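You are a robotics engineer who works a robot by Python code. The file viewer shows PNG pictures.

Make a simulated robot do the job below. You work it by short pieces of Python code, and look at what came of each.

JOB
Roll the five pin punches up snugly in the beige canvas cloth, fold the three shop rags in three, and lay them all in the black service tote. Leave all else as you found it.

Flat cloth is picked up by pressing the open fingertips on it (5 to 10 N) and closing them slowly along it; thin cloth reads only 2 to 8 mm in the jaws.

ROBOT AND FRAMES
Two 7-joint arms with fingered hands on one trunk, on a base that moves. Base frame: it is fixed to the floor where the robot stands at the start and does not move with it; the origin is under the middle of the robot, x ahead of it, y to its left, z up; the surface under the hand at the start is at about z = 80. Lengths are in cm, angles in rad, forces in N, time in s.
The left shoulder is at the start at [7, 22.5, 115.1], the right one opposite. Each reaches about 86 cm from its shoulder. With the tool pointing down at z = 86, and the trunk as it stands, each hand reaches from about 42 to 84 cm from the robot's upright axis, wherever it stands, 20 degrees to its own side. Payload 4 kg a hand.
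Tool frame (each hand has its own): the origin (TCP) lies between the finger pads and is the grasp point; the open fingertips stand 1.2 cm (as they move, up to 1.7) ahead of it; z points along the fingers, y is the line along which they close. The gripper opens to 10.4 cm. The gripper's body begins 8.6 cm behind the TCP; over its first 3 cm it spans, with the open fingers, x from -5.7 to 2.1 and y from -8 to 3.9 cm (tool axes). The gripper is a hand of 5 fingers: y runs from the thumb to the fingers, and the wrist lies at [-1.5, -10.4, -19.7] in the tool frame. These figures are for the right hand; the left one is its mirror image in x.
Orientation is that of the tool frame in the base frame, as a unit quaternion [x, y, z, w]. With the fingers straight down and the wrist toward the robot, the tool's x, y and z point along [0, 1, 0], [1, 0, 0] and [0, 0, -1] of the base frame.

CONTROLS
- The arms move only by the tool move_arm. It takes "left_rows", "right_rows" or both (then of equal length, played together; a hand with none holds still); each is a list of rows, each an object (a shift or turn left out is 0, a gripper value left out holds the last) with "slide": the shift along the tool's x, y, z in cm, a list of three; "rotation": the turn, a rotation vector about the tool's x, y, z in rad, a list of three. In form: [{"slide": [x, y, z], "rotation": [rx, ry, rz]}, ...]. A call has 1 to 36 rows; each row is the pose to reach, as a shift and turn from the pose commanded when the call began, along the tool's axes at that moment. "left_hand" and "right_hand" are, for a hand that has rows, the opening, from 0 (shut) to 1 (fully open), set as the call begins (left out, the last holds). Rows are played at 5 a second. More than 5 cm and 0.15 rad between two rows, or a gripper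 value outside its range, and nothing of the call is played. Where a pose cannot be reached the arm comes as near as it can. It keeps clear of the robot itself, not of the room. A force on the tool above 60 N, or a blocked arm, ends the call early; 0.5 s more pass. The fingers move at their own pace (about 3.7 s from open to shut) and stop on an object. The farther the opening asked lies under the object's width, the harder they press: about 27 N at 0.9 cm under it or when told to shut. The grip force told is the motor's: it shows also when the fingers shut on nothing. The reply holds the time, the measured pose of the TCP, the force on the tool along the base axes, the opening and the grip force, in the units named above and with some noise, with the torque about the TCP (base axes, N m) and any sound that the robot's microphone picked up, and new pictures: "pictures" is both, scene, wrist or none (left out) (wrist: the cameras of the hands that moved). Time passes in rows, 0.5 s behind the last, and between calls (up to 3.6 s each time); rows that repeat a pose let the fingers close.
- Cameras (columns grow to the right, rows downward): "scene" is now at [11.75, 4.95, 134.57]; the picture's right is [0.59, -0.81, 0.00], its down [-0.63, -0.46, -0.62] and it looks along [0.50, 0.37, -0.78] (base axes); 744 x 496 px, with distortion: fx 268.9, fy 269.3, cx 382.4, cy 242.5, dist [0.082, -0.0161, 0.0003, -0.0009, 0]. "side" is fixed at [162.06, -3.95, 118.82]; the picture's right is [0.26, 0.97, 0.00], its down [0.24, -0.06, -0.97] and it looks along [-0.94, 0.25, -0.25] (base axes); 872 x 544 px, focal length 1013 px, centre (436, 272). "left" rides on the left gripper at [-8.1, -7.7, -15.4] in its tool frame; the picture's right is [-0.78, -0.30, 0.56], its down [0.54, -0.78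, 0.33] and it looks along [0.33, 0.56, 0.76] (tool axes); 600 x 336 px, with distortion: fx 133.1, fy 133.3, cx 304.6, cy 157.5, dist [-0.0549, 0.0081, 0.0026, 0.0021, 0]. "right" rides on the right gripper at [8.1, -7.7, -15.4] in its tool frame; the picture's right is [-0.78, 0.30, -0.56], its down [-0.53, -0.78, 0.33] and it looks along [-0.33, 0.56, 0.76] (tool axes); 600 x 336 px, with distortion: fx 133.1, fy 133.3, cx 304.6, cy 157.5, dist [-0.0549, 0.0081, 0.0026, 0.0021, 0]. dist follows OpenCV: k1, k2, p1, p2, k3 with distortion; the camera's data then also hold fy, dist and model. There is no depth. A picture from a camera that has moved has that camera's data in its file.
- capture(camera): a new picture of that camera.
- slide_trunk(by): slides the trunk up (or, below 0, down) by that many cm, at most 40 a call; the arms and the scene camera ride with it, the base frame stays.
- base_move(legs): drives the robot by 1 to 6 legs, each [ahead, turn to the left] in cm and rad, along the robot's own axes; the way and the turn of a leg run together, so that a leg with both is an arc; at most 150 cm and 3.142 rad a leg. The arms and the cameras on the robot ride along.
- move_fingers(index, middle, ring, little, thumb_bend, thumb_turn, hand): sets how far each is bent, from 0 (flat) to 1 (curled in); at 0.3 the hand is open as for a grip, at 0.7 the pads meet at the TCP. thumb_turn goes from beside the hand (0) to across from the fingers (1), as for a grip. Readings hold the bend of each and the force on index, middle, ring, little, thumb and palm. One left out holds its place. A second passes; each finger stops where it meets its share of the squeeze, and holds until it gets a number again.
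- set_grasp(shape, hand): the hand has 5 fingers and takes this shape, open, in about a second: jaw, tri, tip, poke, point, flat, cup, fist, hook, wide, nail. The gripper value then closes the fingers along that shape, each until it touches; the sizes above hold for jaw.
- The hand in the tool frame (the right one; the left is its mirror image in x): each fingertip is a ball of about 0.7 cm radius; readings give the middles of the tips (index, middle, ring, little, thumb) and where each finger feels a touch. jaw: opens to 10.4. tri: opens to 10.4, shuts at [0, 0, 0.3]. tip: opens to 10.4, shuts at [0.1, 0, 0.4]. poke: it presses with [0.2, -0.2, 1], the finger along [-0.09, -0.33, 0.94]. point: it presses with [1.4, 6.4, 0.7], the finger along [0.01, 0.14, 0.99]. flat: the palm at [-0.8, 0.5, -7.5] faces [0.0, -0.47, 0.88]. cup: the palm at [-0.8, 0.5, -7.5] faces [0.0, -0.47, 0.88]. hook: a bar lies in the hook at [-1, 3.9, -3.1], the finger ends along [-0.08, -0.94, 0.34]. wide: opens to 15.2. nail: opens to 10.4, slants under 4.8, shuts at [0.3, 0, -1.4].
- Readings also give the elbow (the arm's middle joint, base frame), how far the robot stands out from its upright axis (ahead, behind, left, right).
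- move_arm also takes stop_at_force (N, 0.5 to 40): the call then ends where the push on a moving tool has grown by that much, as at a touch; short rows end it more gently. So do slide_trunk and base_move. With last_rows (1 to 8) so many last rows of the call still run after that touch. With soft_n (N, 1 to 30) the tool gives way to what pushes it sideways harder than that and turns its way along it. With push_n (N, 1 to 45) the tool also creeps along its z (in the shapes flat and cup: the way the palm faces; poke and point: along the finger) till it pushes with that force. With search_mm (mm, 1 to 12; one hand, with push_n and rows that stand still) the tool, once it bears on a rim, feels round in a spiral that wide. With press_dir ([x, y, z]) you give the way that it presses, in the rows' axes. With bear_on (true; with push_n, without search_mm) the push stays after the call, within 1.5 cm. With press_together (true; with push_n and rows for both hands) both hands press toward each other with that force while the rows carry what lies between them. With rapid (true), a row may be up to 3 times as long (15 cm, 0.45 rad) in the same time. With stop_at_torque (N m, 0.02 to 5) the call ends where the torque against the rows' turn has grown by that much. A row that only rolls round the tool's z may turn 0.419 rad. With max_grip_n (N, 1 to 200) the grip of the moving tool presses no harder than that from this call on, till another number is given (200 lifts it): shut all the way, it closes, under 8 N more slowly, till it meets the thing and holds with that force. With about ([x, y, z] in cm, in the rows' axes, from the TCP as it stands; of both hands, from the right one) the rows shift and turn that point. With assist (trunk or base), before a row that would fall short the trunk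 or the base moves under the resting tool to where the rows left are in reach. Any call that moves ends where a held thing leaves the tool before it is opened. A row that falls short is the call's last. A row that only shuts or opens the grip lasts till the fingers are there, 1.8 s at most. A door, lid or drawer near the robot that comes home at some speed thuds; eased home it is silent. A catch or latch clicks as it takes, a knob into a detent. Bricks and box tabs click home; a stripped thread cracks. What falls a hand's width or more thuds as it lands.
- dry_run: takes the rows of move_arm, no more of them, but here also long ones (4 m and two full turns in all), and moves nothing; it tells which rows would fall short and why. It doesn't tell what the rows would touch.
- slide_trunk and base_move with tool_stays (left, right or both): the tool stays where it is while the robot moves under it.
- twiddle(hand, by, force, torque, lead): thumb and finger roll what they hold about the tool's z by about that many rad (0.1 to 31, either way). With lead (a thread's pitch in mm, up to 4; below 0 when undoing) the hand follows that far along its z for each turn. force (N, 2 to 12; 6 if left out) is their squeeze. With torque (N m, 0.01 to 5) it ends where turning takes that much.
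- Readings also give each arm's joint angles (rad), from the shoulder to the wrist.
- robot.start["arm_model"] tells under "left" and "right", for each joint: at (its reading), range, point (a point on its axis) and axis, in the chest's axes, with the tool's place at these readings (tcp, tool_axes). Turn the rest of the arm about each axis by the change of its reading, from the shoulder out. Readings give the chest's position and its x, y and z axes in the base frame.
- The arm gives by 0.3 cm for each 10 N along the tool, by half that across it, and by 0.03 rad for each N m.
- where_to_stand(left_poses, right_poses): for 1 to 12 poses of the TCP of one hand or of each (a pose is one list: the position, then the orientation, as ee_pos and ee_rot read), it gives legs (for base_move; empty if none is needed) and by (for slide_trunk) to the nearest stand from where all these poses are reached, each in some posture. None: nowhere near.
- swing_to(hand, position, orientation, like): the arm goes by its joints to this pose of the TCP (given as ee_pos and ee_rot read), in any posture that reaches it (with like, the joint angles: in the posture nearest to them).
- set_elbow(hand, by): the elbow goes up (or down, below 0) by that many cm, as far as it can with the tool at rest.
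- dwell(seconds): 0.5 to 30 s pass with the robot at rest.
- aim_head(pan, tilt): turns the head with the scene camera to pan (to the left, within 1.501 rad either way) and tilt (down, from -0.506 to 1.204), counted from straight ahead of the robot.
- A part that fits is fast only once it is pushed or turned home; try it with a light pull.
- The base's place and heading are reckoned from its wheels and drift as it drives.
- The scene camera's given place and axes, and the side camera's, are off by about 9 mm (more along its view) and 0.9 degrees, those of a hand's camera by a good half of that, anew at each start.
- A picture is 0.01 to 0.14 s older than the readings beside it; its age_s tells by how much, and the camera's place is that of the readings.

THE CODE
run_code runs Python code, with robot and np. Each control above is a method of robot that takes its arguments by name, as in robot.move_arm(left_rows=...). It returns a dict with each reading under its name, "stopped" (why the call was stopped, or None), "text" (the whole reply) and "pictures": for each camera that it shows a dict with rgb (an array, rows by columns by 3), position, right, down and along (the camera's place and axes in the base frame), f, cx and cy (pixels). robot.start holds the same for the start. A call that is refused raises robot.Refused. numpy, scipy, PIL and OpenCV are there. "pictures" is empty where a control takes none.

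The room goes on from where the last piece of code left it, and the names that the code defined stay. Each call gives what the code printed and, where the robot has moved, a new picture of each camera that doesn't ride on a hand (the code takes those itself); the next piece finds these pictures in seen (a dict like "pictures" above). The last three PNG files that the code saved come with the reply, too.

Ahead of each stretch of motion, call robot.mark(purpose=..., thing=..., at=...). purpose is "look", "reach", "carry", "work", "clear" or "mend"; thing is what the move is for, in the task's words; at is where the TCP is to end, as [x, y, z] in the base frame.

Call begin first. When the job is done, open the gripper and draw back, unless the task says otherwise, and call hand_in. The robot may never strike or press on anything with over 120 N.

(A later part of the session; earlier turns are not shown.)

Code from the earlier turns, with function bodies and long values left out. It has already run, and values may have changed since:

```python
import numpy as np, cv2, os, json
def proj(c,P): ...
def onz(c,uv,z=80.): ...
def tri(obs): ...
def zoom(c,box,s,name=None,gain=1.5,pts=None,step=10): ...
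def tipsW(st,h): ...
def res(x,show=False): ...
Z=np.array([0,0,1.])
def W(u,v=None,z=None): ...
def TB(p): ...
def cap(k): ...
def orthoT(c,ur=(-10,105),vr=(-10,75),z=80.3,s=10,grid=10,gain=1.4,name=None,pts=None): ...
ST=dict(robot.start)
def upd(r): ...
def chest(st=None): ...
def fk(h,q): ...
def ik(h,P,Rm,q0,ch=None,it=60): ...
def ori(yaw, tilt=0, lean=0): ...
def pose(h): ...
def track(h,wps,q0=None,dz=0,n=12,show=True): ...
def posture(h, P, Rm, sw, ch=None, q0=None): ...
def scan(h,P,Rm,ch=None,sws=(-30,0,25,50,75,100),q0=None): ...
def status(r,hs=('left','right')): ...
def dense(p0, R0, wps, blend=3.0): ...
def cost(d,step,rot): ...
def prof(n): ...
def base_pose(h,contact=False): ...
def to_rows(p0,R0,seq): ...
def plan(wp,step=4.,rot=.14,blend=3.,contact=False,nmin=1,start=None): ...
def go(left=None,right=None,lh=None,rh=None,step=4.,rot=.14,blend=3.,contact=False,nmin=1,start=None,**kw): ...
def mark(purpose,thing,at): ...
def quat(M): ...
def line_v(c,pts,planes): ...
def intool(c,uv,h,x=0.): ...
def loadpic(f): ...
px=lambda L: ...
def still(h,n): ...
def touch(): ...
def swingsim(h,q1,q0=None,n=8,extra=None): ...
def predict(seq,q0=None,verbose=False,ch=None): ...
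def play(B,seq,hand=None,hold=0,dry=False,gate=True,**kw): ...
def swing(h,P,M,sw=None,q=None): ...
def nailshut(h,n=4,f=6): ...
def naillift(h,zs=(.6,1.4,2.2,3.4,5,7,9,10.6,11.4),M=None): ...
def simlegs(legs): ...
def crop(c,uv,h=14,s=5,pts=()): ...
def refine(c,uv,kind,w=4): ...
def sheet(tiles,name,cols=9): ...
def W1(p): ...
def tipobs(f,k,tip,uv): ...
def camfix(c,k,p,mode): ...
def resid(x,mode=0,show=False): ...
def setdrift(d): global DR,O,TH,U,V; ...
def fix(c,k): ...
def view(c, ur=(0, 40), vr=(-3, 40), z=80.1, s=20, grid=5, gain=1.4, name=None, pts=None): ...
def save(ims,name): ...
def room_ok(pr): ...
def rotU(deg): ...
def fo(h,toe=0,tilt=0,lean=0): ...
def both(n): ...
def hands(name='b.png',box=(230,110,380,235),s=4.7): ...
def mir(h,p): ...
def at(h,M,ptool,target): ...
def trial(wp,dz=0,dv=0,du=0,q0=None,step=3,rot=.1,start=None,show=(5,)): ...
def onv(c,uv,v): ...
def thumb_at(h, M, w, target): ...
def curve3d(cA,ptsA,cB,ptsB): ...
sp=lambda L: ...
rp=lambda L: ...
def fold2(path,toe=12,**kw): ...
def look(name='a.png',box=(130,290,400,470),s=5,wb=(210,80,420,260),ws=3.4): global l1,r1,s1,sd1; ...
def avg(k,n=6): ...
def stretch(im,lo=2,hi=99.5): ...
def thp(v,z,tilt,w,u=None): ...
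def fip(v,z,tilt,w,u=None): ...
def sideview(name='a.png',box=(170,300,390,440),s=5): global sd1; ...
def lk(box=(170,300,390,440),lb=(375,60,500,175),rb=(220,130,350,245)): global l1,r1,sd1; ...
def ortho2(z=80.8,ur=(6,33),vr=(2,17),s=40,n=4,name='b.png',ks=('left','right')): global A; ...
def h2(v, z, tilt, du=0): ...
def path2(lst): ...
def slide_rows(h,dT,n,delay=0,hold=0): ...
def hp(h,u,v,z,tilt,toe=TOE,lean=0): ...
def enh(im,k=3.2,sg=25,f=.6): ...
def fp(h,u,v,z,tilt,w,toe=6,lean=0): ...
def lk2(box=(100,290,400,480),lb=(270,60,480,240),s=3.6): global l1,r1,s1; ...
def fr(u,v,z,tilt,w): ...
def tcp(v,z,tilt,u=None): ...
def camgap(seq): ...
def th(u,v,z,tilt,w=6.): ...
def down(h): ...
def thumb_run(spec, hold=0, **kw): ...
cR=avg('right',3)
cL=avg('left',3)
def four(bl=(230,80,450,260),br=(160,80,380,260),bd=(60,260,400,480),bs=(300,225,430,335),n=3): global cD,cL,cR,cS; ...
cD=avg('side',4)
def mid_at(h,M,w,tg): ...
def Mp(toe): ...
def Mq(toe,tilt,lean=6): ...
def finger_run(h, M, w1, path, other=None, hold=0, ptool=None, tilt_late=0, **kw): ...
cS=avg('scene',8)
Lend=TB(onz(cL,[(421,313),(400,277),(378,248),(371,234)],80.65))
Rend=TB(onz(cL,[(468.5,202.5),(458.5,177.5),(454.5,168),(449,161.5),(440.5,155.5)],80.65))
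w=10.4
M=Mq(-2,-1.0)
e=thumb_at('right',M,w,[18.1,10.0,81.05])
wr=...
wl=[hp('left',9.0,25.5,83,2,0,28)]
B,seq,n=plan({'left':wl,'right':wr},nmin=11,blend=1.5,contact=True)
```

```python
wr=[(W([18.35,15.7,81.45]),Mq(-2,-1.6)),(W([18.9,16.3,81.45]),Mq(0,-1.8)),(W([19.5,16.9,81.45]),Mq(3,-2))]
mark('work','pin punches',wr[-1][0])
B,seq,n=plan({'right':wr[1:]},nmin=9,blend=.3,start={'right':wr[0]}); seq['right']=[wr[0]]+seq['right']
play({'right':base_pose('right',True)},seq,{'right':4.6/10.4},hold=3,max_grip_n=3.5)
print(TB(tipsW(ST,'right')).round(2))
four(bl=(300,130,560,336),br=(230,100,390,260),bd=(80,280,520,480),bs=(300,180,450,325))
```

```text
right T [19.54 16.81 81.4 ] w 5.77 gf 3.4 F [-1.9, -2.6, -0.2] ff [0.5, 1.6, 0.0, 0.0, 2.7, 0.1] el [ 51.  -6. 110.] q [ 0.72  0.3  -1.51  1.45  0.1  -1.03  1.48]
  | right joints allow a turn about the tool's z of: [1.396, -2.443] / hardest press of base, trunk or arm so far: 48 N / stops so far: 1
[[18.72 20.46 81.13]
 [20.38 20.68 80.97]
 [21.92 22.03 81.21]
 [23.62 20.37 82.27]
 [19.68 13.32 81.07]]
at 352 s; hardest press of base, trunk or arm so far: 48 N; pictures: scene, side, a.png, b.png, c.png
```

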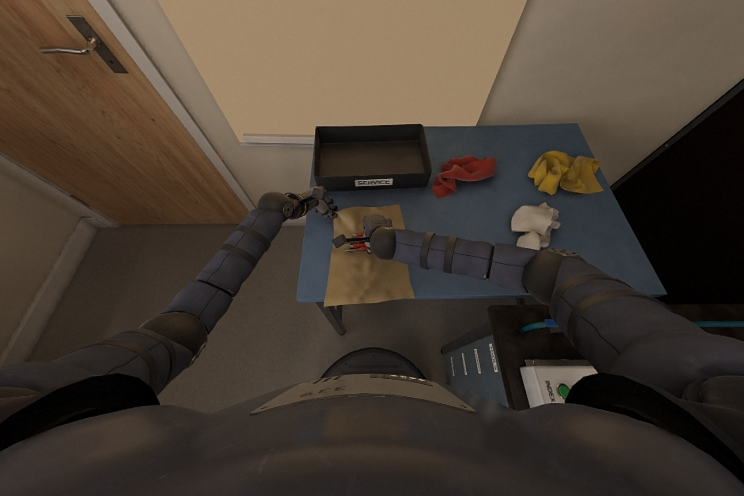

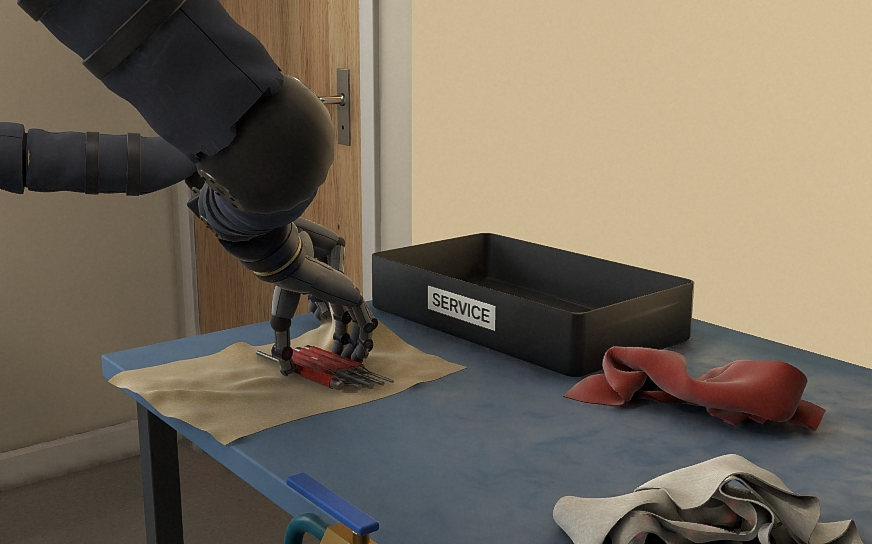

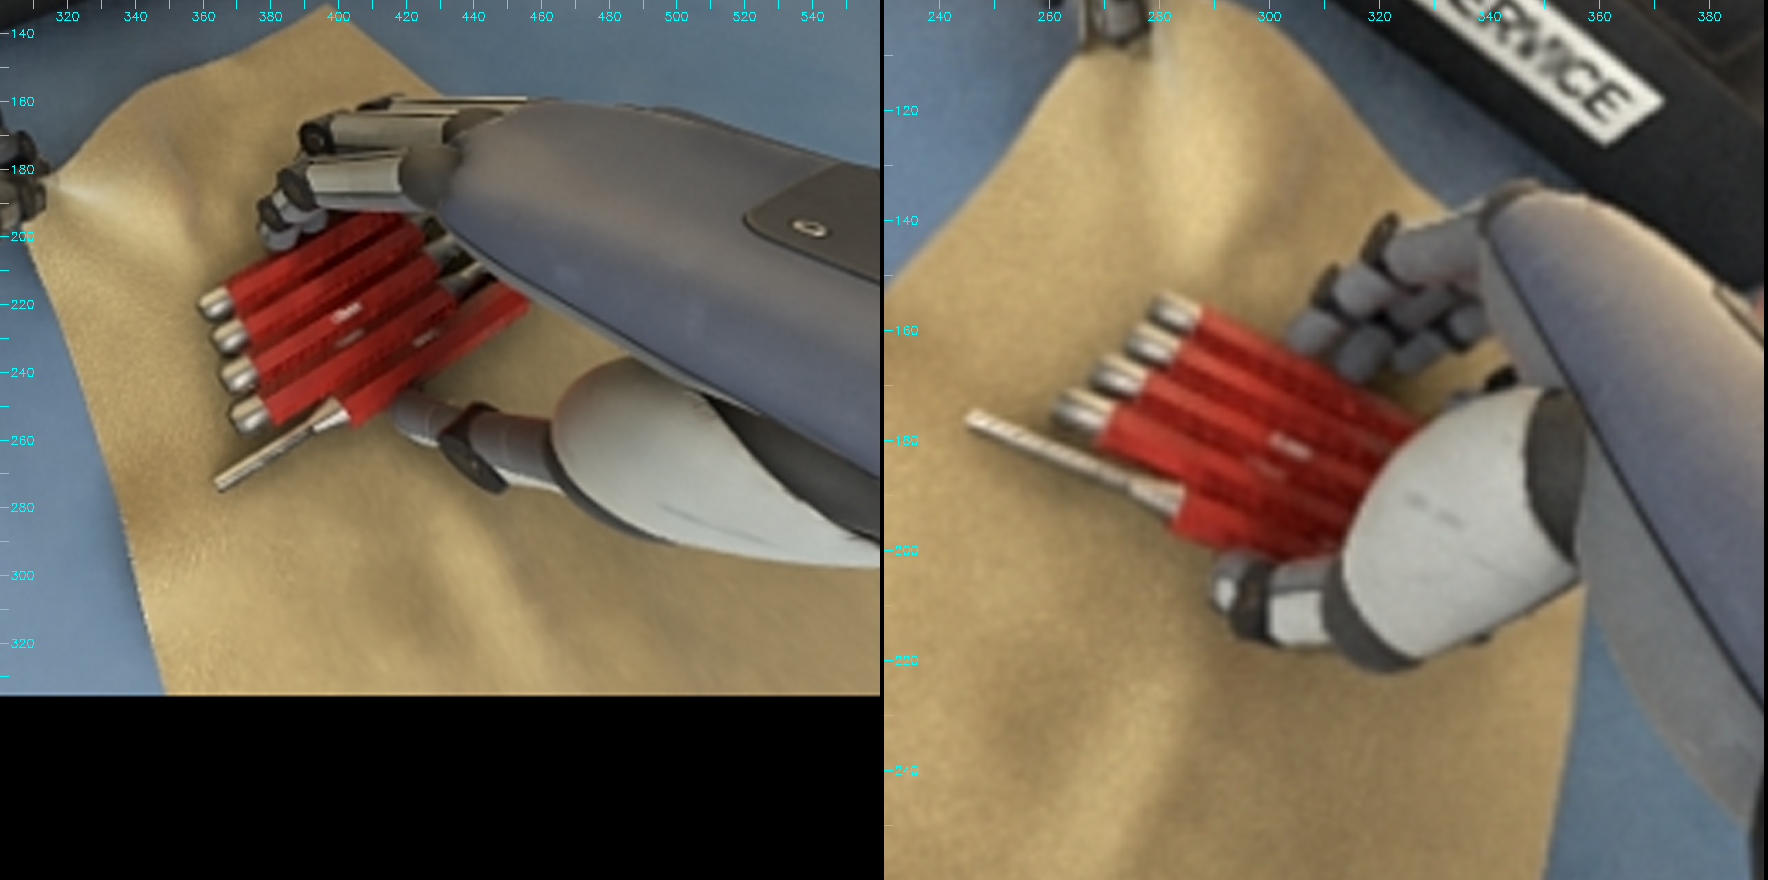

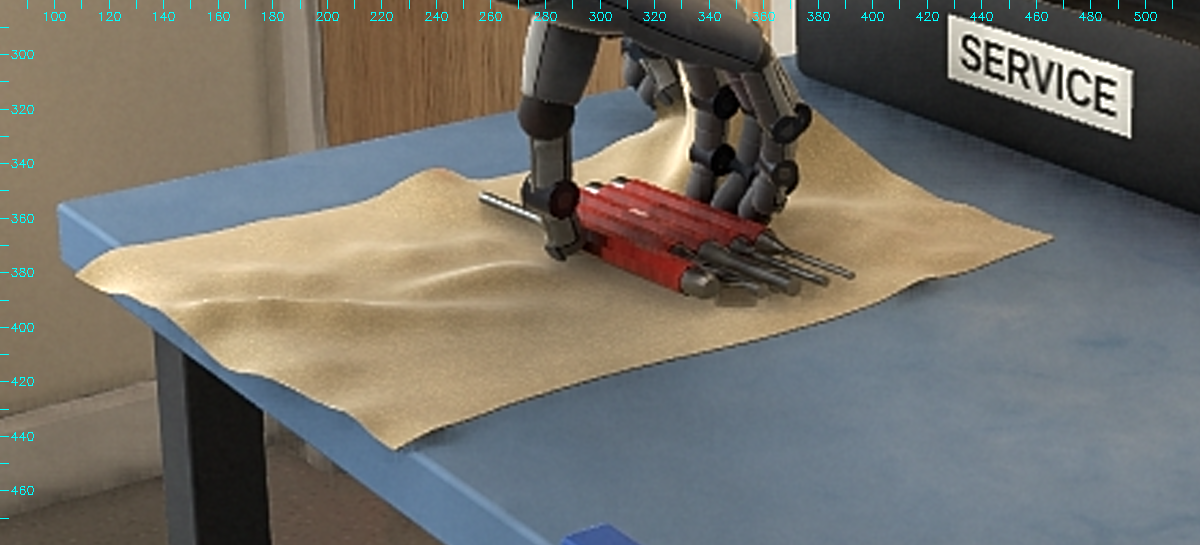

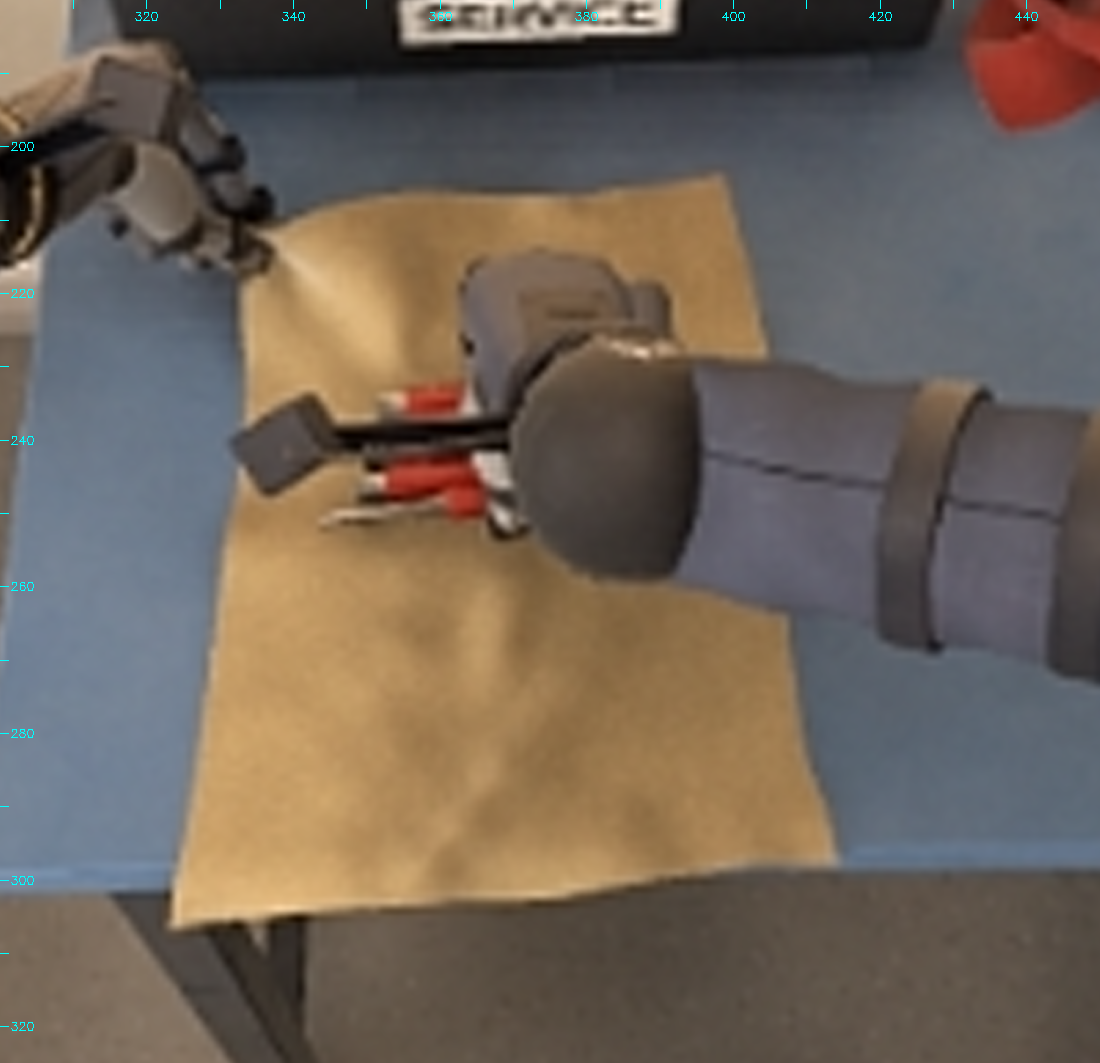

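```python
print('tips D',TB(onz(cD,[(340,385),(359,385.7),(371.5,384.8),(382.5,383.3),(392.5,380.7)],80.65)).round(2))
print('left ends R',TB(onz(cR,[(245,175.5),(260.5,174),(268,166.5),(274,160.5),(279,154.5)],80.65)).round(2))
print('left ends L',TB(onz(cL,[(364.5,273.5),(369.5,255),(366.5,243),(364,231.5),(359.5,221.5)],80.65)).round(2))
print('left side',TB(onz(cS,[(330,258),(332,248),(333.3,232)],80.2)).round(2),TB(onz(cL,[(340,310),(333,260),(322,230)],80.2)).round(2))
print('right side',TB(onz(cD,[(300,418.5),(350,406),(380,397),(400,390)],80.1)).round(2))
```

```text
tips D [[26.64 15.59 80.65]
 [28.03 17.05 80.65]
 [28.62 18.24 80.65]
 [28.96 19.42 80.65]
 [28.97 20.71 80.65]]
left ends R [[12.39 13.72 80.65]
 [13.9  14.88 80.65]
 [14.23 16.34 80.65]
 [14.51 17.62 80.65]
 [14.68 18.92 80.65]]
left ends L [[12.02 13.71 80.65]
 [13.49 15.15 80.65]
 [13.79 16.4  80.65]
 [14.15 17.66 80.65]
 [14.19 18.94 80.65]]
left side [[ 8.22 11.89 80.2 ]
 [ 8.6  15.14 80.2 ]
 [ 8.68 20.61 80.2 ]] [[ 7.97 11.48 80.2 ]
 [ 9.07 15.98 80.2 ]
 [ 9.   19.6  80.2 ]]
right side [[30.78  8.25 80.1 ]
 [31.05 13.92 80.1 ]
 [30.87 17.74 80.1 ]
 [30.52 20.56 80.1 ]]
at 352 s; hardest press of base, trunk or arm so far: 48 N; pictures: none, as the robot has not moved
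```

```python
mark('work','pin punches',W([17.9,16.8,81.4]))
go(right=[(W([17.9,16.7,81.45]),Mq(2,-2))],nmin=5)
t=TB(tipsW(ST,'right')); print(t.round(2))
cL1=avg('left',2); print('left ends L',); zoom(cL1,(330,170,470,300),6,'d.png',gain=1.3)
M=Mq(2,-2)
thumb_run({'right':(M,7.4,[(.2,t[4,0]+.15,t[4,1]+.1,81.08),(1.2,t[4,0]+1.7,t[4,1]+.7,81.08)])})
print(TB(tipsW(ST,'right')).round(2))
four(bl=(300,130,560,336),br=(230,100,390,260),bd=(80,280,520,480),bs=(300,180,450,325))
```

```text
right T [17.91 16.72 81.39] w 5.65 gf 3.6 F [2.8, 0.4, 0.9] ff [0.9, 1.5, 0.2, 0.0, 2.7, 0.0] el [ 49.  -6. 110.] q [ 0.71  0.25 -1.5   1.42  0.07 -1.06  1.5 ]
  | right joints allow a turn about the tool's z of: [1.222, -2.443] / hardest press of base, trunk or arm so far: 48 N / stops so far: 1
[[17.15 20.39 81.14]
 [18.8  20.49 80.99]
 [20.62 20.6  81.19]
 [22.19 20.21 82.2 ]
 [17.98 13.23 81.03]]
left ends L
right T [19.58 18.33 81.51] w 7.63 gf 0.1 F [-0.6, -2.3, 2.1] ff [0.0, 0.0, 0.0, 0.0, 0.6, 0.1] el [ 50.  -5. 110.] q [ 0.74  0.28 -1.51  1.4   0.1  -1.01  1.48]
  | right joints allow a turn about the tool's z of: [1.396, -2.269] / hardest press of base, trunk or arm so far: 48 N / stops so far: 1
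[[18.75 22.72 81.34]
 [20.45 22.74 81.2 ]
 [22.3  22.93 81.43]
 [23.92 23.07 82.63]
 [19.65 13.72 81.09]]
at 359 s; hardest press of base, trunk or arm so far: 48 N; pictures: scene, side, a.png, b.png, c.png
```

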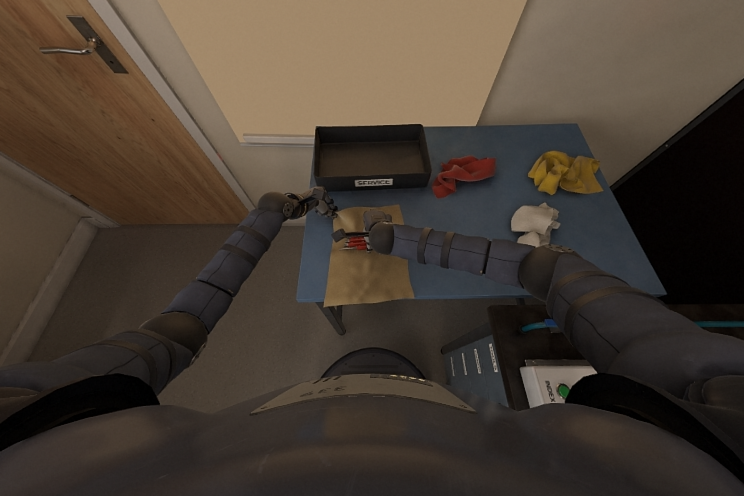

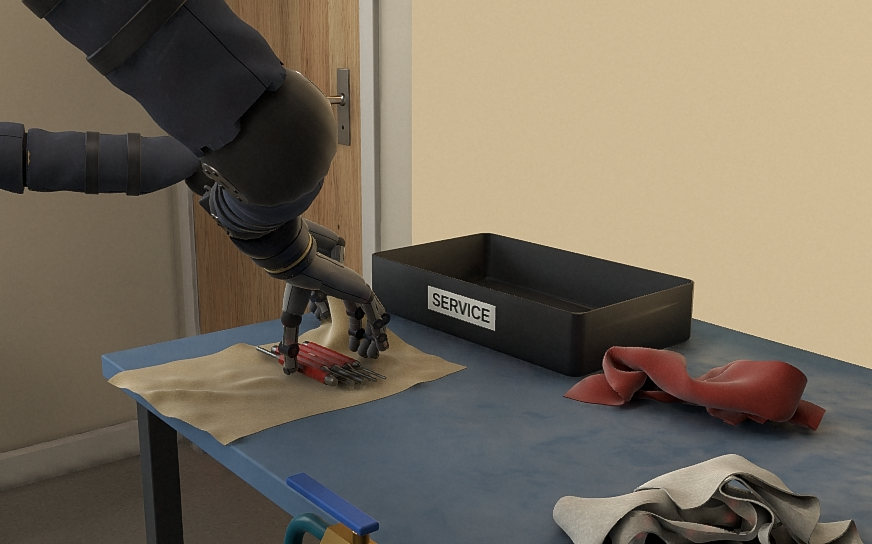

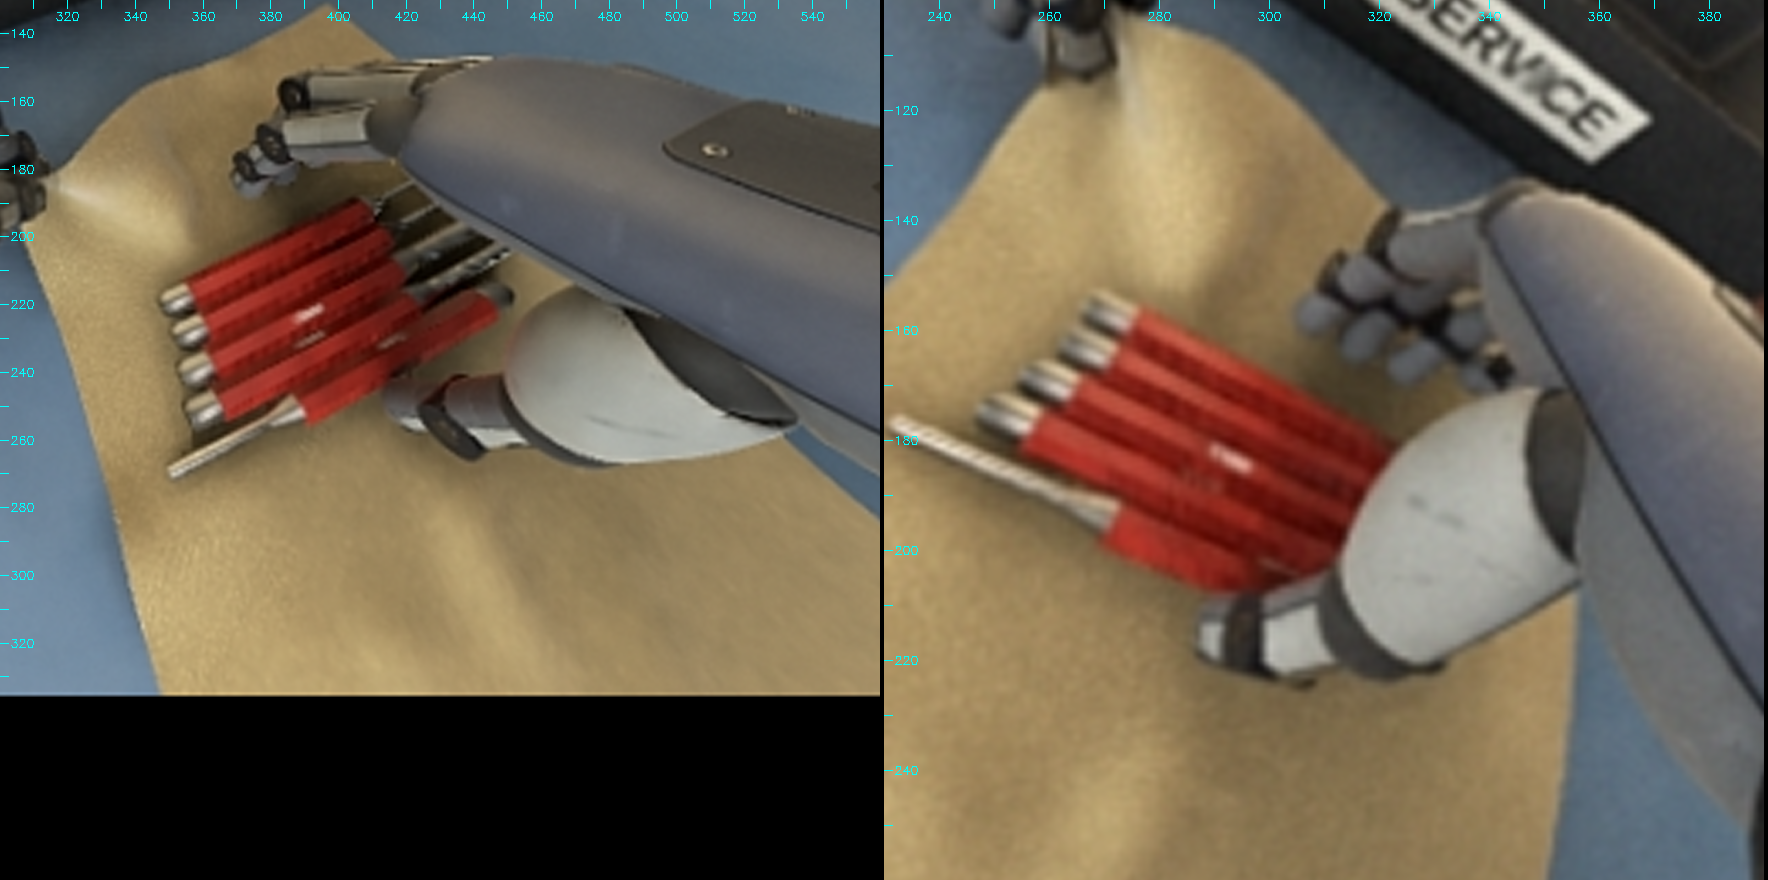

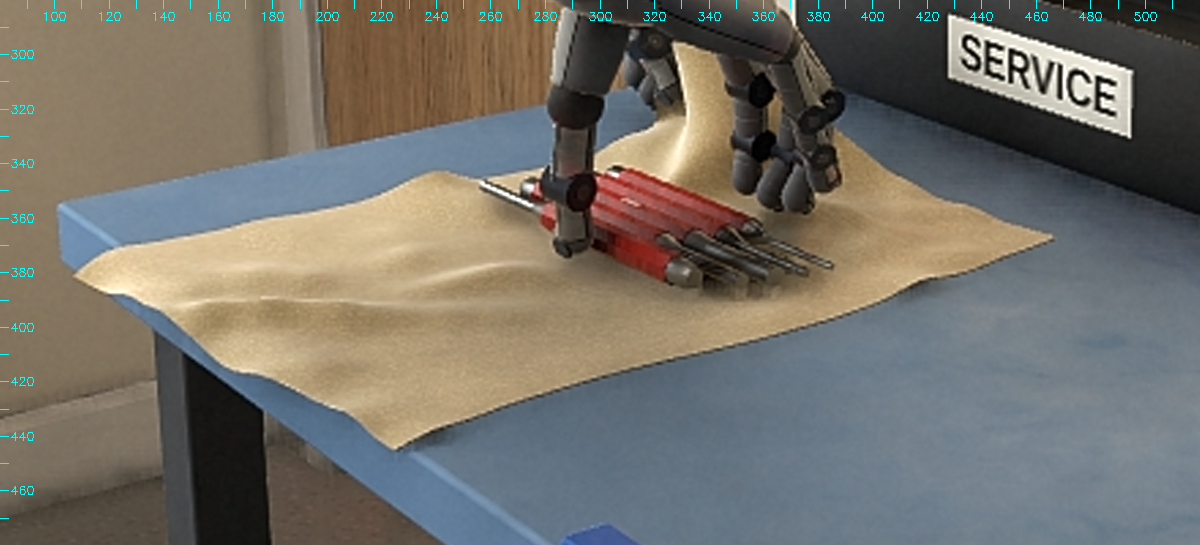

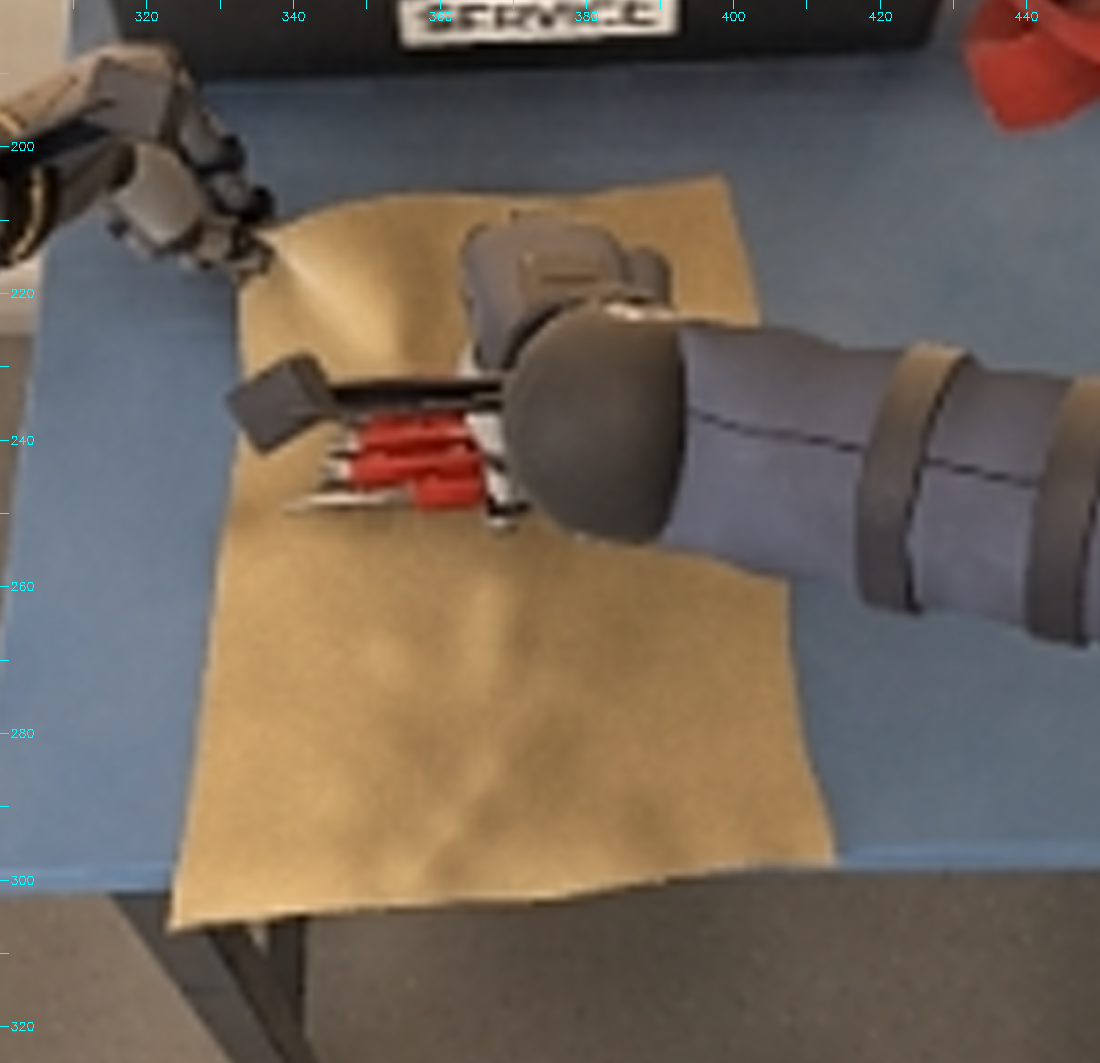

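```python
w=7.6; Mt=Mq(0,15,16)
e=mid_at('right',Mt,w,[20.5,31.0,84.0])
print([TB(e[0]+Mt@np.array(p)).round(2) for p in([.6,w/2+.7,.3],[-1.1,w/2+.7,.4],[-2.8,w/2+.8,0],[-4.3,w/2+.6,-1.5],[0,-w/2-.75,.27],[0,6.3,-5],[0,6.3,-8])])
wr=[(W([19.7,18.1,84.5]),Mq(2,1,8)),mid_at('right',Mq(0,10,14),w,[20.8,29,86.5]),mid_at('right',Mt,w,[20.8,31.0,84.5])]
wl=[hp('left',8.8,23.6,86.3,2,0,28)]
B,seq,n=plan({'left':wl,'right':wr},nmin=9,blend=2); print(n,camgap(seq).round(1))
play(B,seq,dry=True)
mark('reach','beige canvas cloth',wr[-1][0])
play(B,seq,max_grip_n=22)
print(TB(tipsW(ST,'right')).round(2))
four(bl=(280,110,520,320),br=(200,100,390,280),bd=(200,240,520,440),bs=(300,170,450,300))
```

```text
[array([18.9 , 30.98, 84.57]), array([20.5 , 30.95, 84.01]), array([22.24, 31.15, 83.89]), array([24.09, 31.35, 84.92]), array([20.13, 22.24, 86.69]), array([20.76, 34.09, 88.88]), array([21.55, 34.86, 91.67])]
9 [ 9.8  9.   7.8  6.9  6.8  7.5  8.9 10.  10.7]
 pred left n 9 err 0.0 margin 0.72 q [ 0.27  0.36 -0.43  1.49  0.6  -0.85  0.51] elbow end [-13. -15. 105.] min [-13. -15. 105.] max [-12. -14. 105.]
 pred right n 9 err 0.0 margin 0.60 q [ 0.96  0.2  -1.38  1.03  0.9  -0.86  0.93] elbow end [ 48.   0. 116.] min [ 48.  -5. 111.] max [ 52.   0. 116.]
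 dry: None | every row is in reach
left T [ 8.82 23.6  86.26] w 0.0 gf 21.7 F [-0.7, 0.2, 0.4] ff [0.1, 0.1, 0.0, 0.1, 0.1, 0.0] el [-13. -15. 105.] q [ 0.27  0.36 -0.43  1.48  0.61 -0.84  0.5 ]
right T [20.1  26.71 86.34] w 7.51 gf 0.0 F [-1.5, -2.5, 0.9] ff [0.1, 0.0, 0.0, 0.1, 0.1, 0.0] el [ 48.  -0. 116.] q [ 0.95  0.2  -1.36  1.03  0.89 -0.87  0.91]
  | left joints allow a turn about the tool's z of: [1.745, -2.443] / right joints allow a turn about the tool's z of: [1.047, -1.047] / hardest press of base, trunk or arm so far: 48 N / stops so far: 1
[[19.02 30.84 85.04]
 [20.67 30.83 84.62]
 [22.52 31.09 84.48]
 [24.3  31.59 85.3 ]
 [20.33 22.24 87.17]]
at 361 s; hardest press of base, trunk or arm so far: 48 N; pictures: scene, side, a.png, b.png, c.png
```

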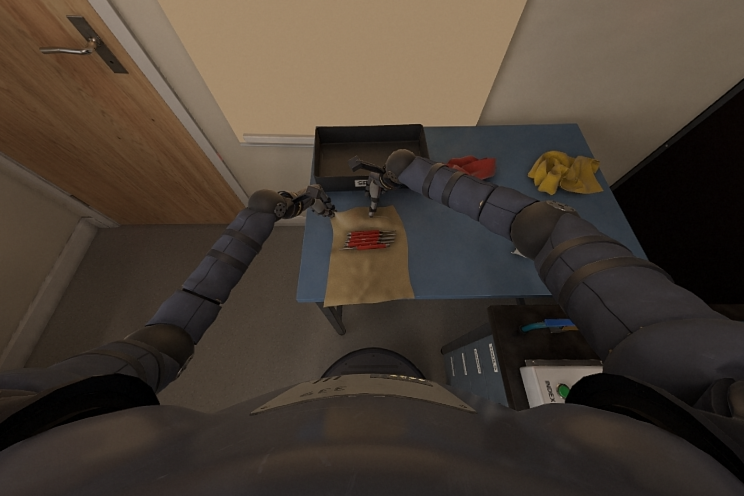

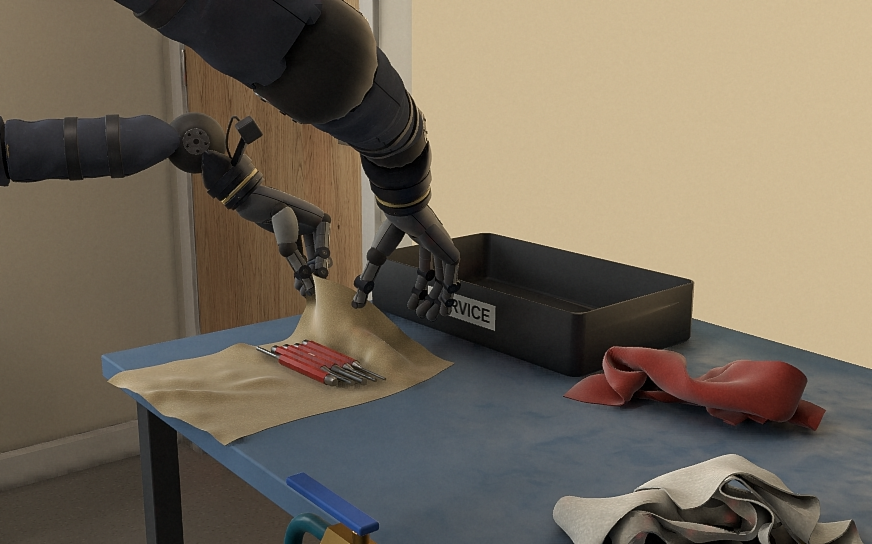

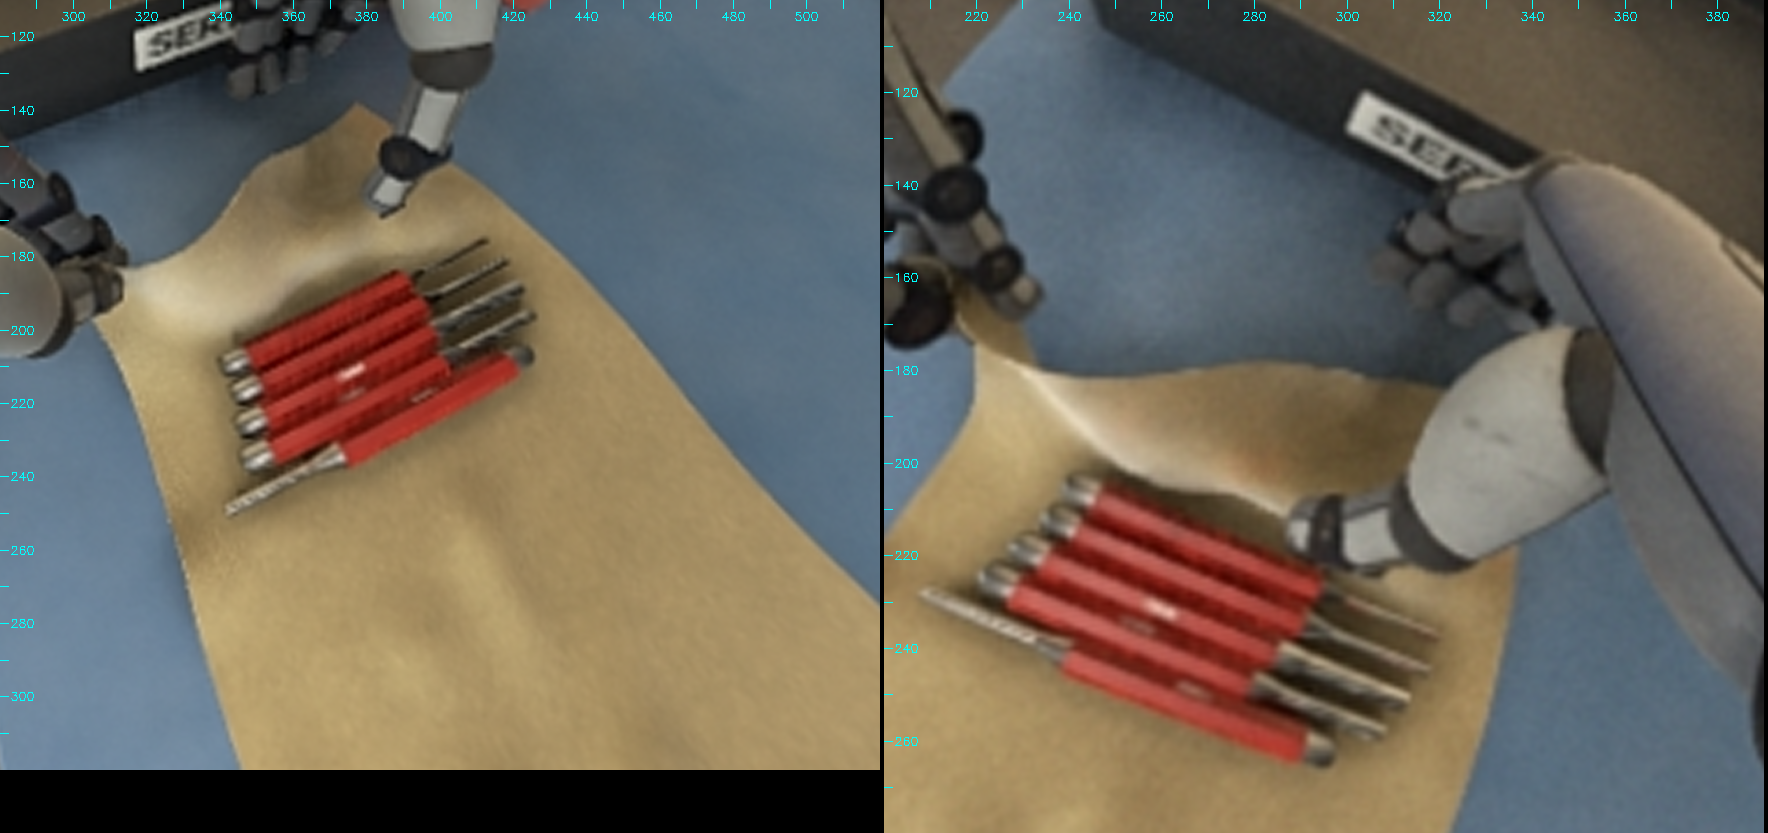

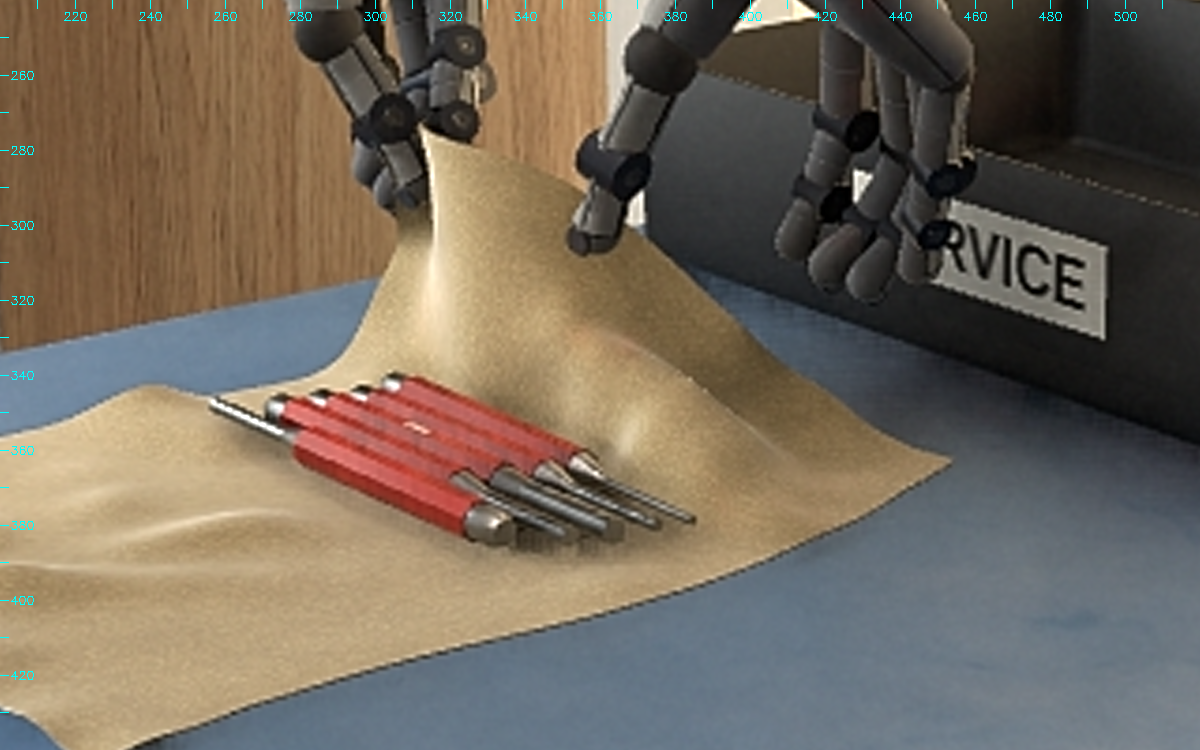

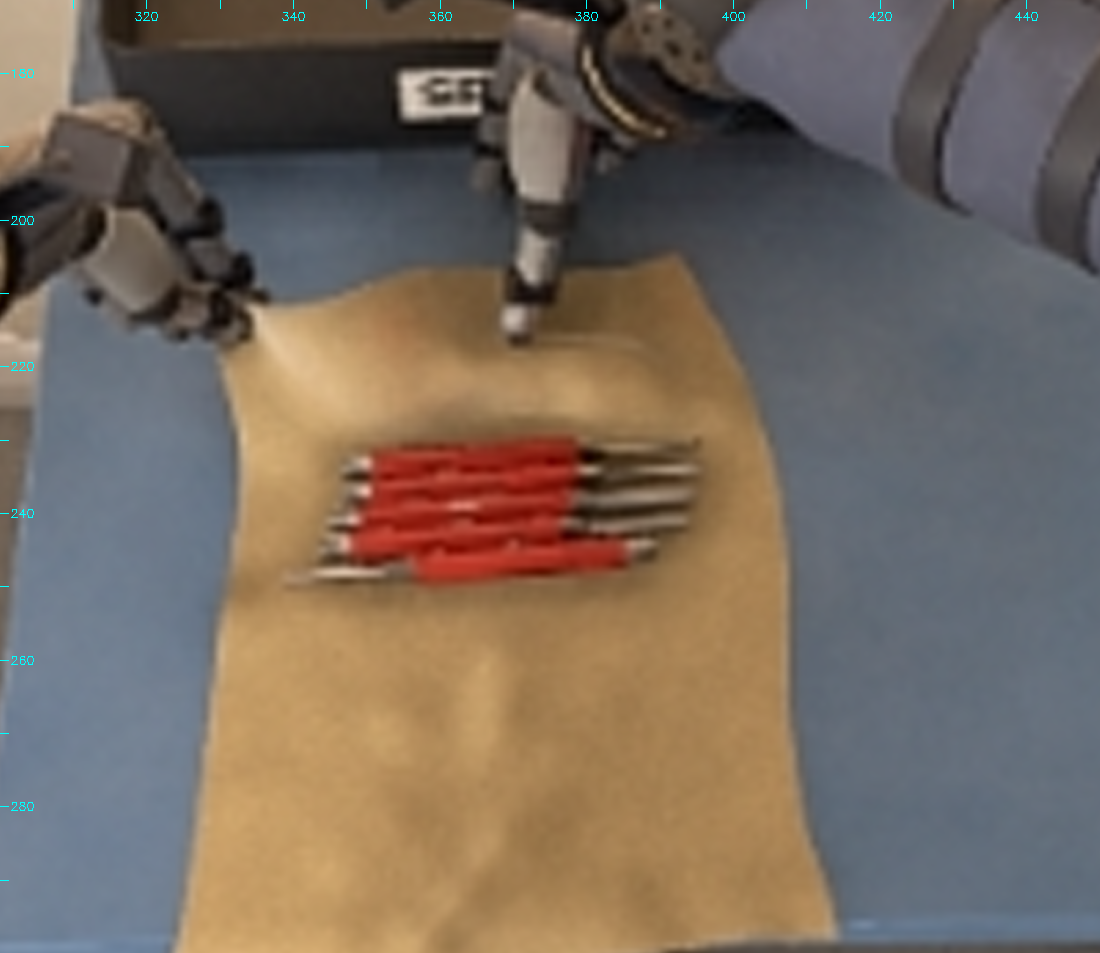

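```python
def curve3d(cA,ptsA,cB,curveB,zr=(79.5,95)):
    cb=np.array(curveB,float); dense_=np.concatenate([np.linspace(a,b,30) for a,b in zip(cb[:-1],cb[1:])]); out=[]
    zs=np.arange(*zr,.05)
    for uv in ptsA:
        P=np.array([onz(cA,[uv],z)[0] for z in zs]); q=proj(cB,P); d=np.linalg.norm(q[:,None]-dense_[None],axis=2).min(1); i=d.argmin(); out.append([*TB(P[i]),d[i]])
    return np.array(out).round(1)
side=[(312,274),(330,281),(355,291),(375,307),(395,327),(410,339),(430,353),(454,363)]
print(curve3d(cS,[(340,211.5),(348,209.7),(357,206.7),(365,206.5),(380,206.7),(386,206),(392.5,204.3)],cD,side))
print(curve3d(cR,[(245,181.5),(260,181),(275,178.5),(290,178.3),(305,181.5),(320,183.5)],cD,side))
print('tote front',TB(onz(cR,[(248,107),(280,124),(310,139)],80)).round(1))
```

```text
[[11.5 22.9 88.   0.2]
 [13.7 23.8 87.5  0.2]
 [16.2 26.1 85.8  0.1]
 [18.5 27.9 83.3  0.1]
 [23.2 29.6 80.7  0.1]
 [25.2 30.2 80.2  0.2]
 [27.4 30.8 80.2  3.1]]
[[13.5 23.  87.9  0.4]
 [14.9 23.9 87.4  0.3]
 [16.4 25.2 86.5  0.3]
 [18.3 26.4 84.9  0.1]
 [20.9 27.4 83.   0.1]
 [23.9 28.8 81.2  0.2]]
tote front [[ 4.1 35.8 80. ]
 [11.5 36.  80. ]
 [18.4 36.4 80. ]]
at 361 s; hardest press of base, trunk or arm so far: 48 N; pictures: none, as the robot has not moved
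```

```python
w=ST['right_gripper_width']; Mt=Mq(0,15,21)
e=mid_at('right',Mt,w,[17.6,26.3,81.2])
print([TB(e[0]+Mt@np.array(p)).round(2) for p in([.6,w/2+.7,.3],[-1.1,w/2+.7,.4],[-2.8,w/2+.8,0],[-4.3,w/2+.6,-1.5],[0,-w/2-.75,.27])])
wr=[mid_at('right',Mt,w,[17.8,30.0,81.6]),mid_at('right',Mt,w,[17.6,26.4,81.22]),mid_at('right',Mt,w,[21.5,26.4,81.22]),mid_at('right',Mt,w,[26.3,27.3,81.22])]
B,seq,n=plan({'right':wr},step=1.8,blend=1.2)
k=int(n*.55); B2,s2,_=plan({'left':[hp('left',8.8,25.2,85,0,0,26)]},nmin=n-k); B['left']=B2['left']; seq['left']=[B2['left']]*k+s2['left']
print(n,camgap(seq).round(1)); play(B,seq,dry=True)
```

```text
[array([16.05, 26.28, 81.91]), array([17.6 , 26.25, 81.21]), array([19.32, 26.45, 80.94]), array([21.26, 26.65, 81.8 ]), array([17.45, 17.63, 83.89])]
11 [10.4  9.8  9.2  8.3  8.1  9.6 10.9 12.2 13.6 14.6 15.1]
 pred right n 11 err 0.0 margin 0.56 q [ 0.84  0.4  -1.36  1.19  0.93 -0.73  0.88] elbow end [ 54.  -4. 114.] min [ 46.  -4. 113.] max [ 54.  -0. 115.]
 pred left n 11 err 0.0 margin 0.73 q [ 0.3   0.33 -0.45  1.4   0.56 -0.79  0.48] elbow end [-12. -14. 105.] min [-13. -15. 105.] max [-12. -14. 105.]
 dry: None | every row is in reach
at 361 s; hardest press of base, trunk or arm so far: 48 N; pictures: scene, side
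```

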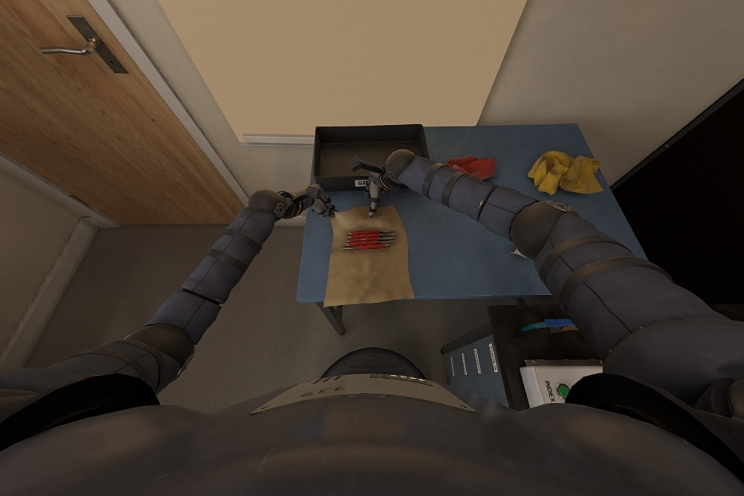

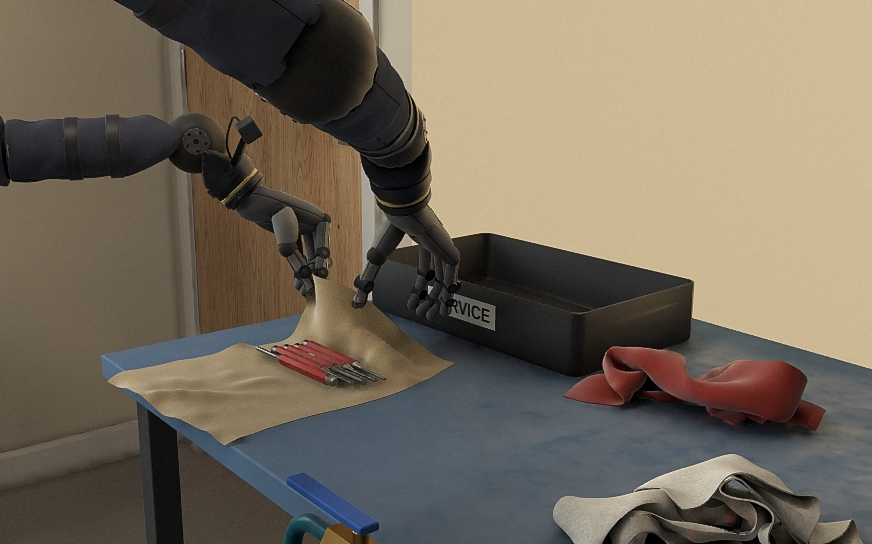

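```python
mark('reach','beige canvas cloth',wr[-1][0])
play(B,seq)
print(TB(tipsW(ST,'right')).round(2))
four(bl=(280,110,520,320),br=(200,100,390,280),bd=(200,240,520,440),bs=(300,170,450,300))
```

```text
right T [25.85 23.04 83.  ] w 7.51 gf 0.1 F [-1.2, -1.8, -0.8] ff [0.1, 0.1, 0.0, 0.1, 0.0, 0.1] el [ 54.  -4. 114.] q [ 0.83  0.4  -1.34  1.19  0.92 -0.73  0.88]
left T [ 8.79 25.17 85.05] w 0.0 gf 21.9 F [0.4, -1.7, 1.7] ff [0.0, 0.1, 0.1, 0.1, 0.1, 0.0] el [-12. -14. 105.] q [ 0.3   0.33 -0.45  1.4   0.56 -0.79  0.48]
  | left joints allow a turn about the tool's z of: [1.571, -2.269] / right joints allow a turn about the tool's z of: [1.571, -0.349] / hardest press of base, trunk or arm so far: 48 N / stops so far: 1
[[24.7  27.19 81.81]
 [26.31 27.17 81.25]
 [28.14 27.4  80.95]
 [30.   27.88 81.61]
 [26.1  18.57 83.79]]
at 364 s; hardest press of base, trunk or arm so far: 48 N; pictures: scene, side, a.png, b.png, c.png
```

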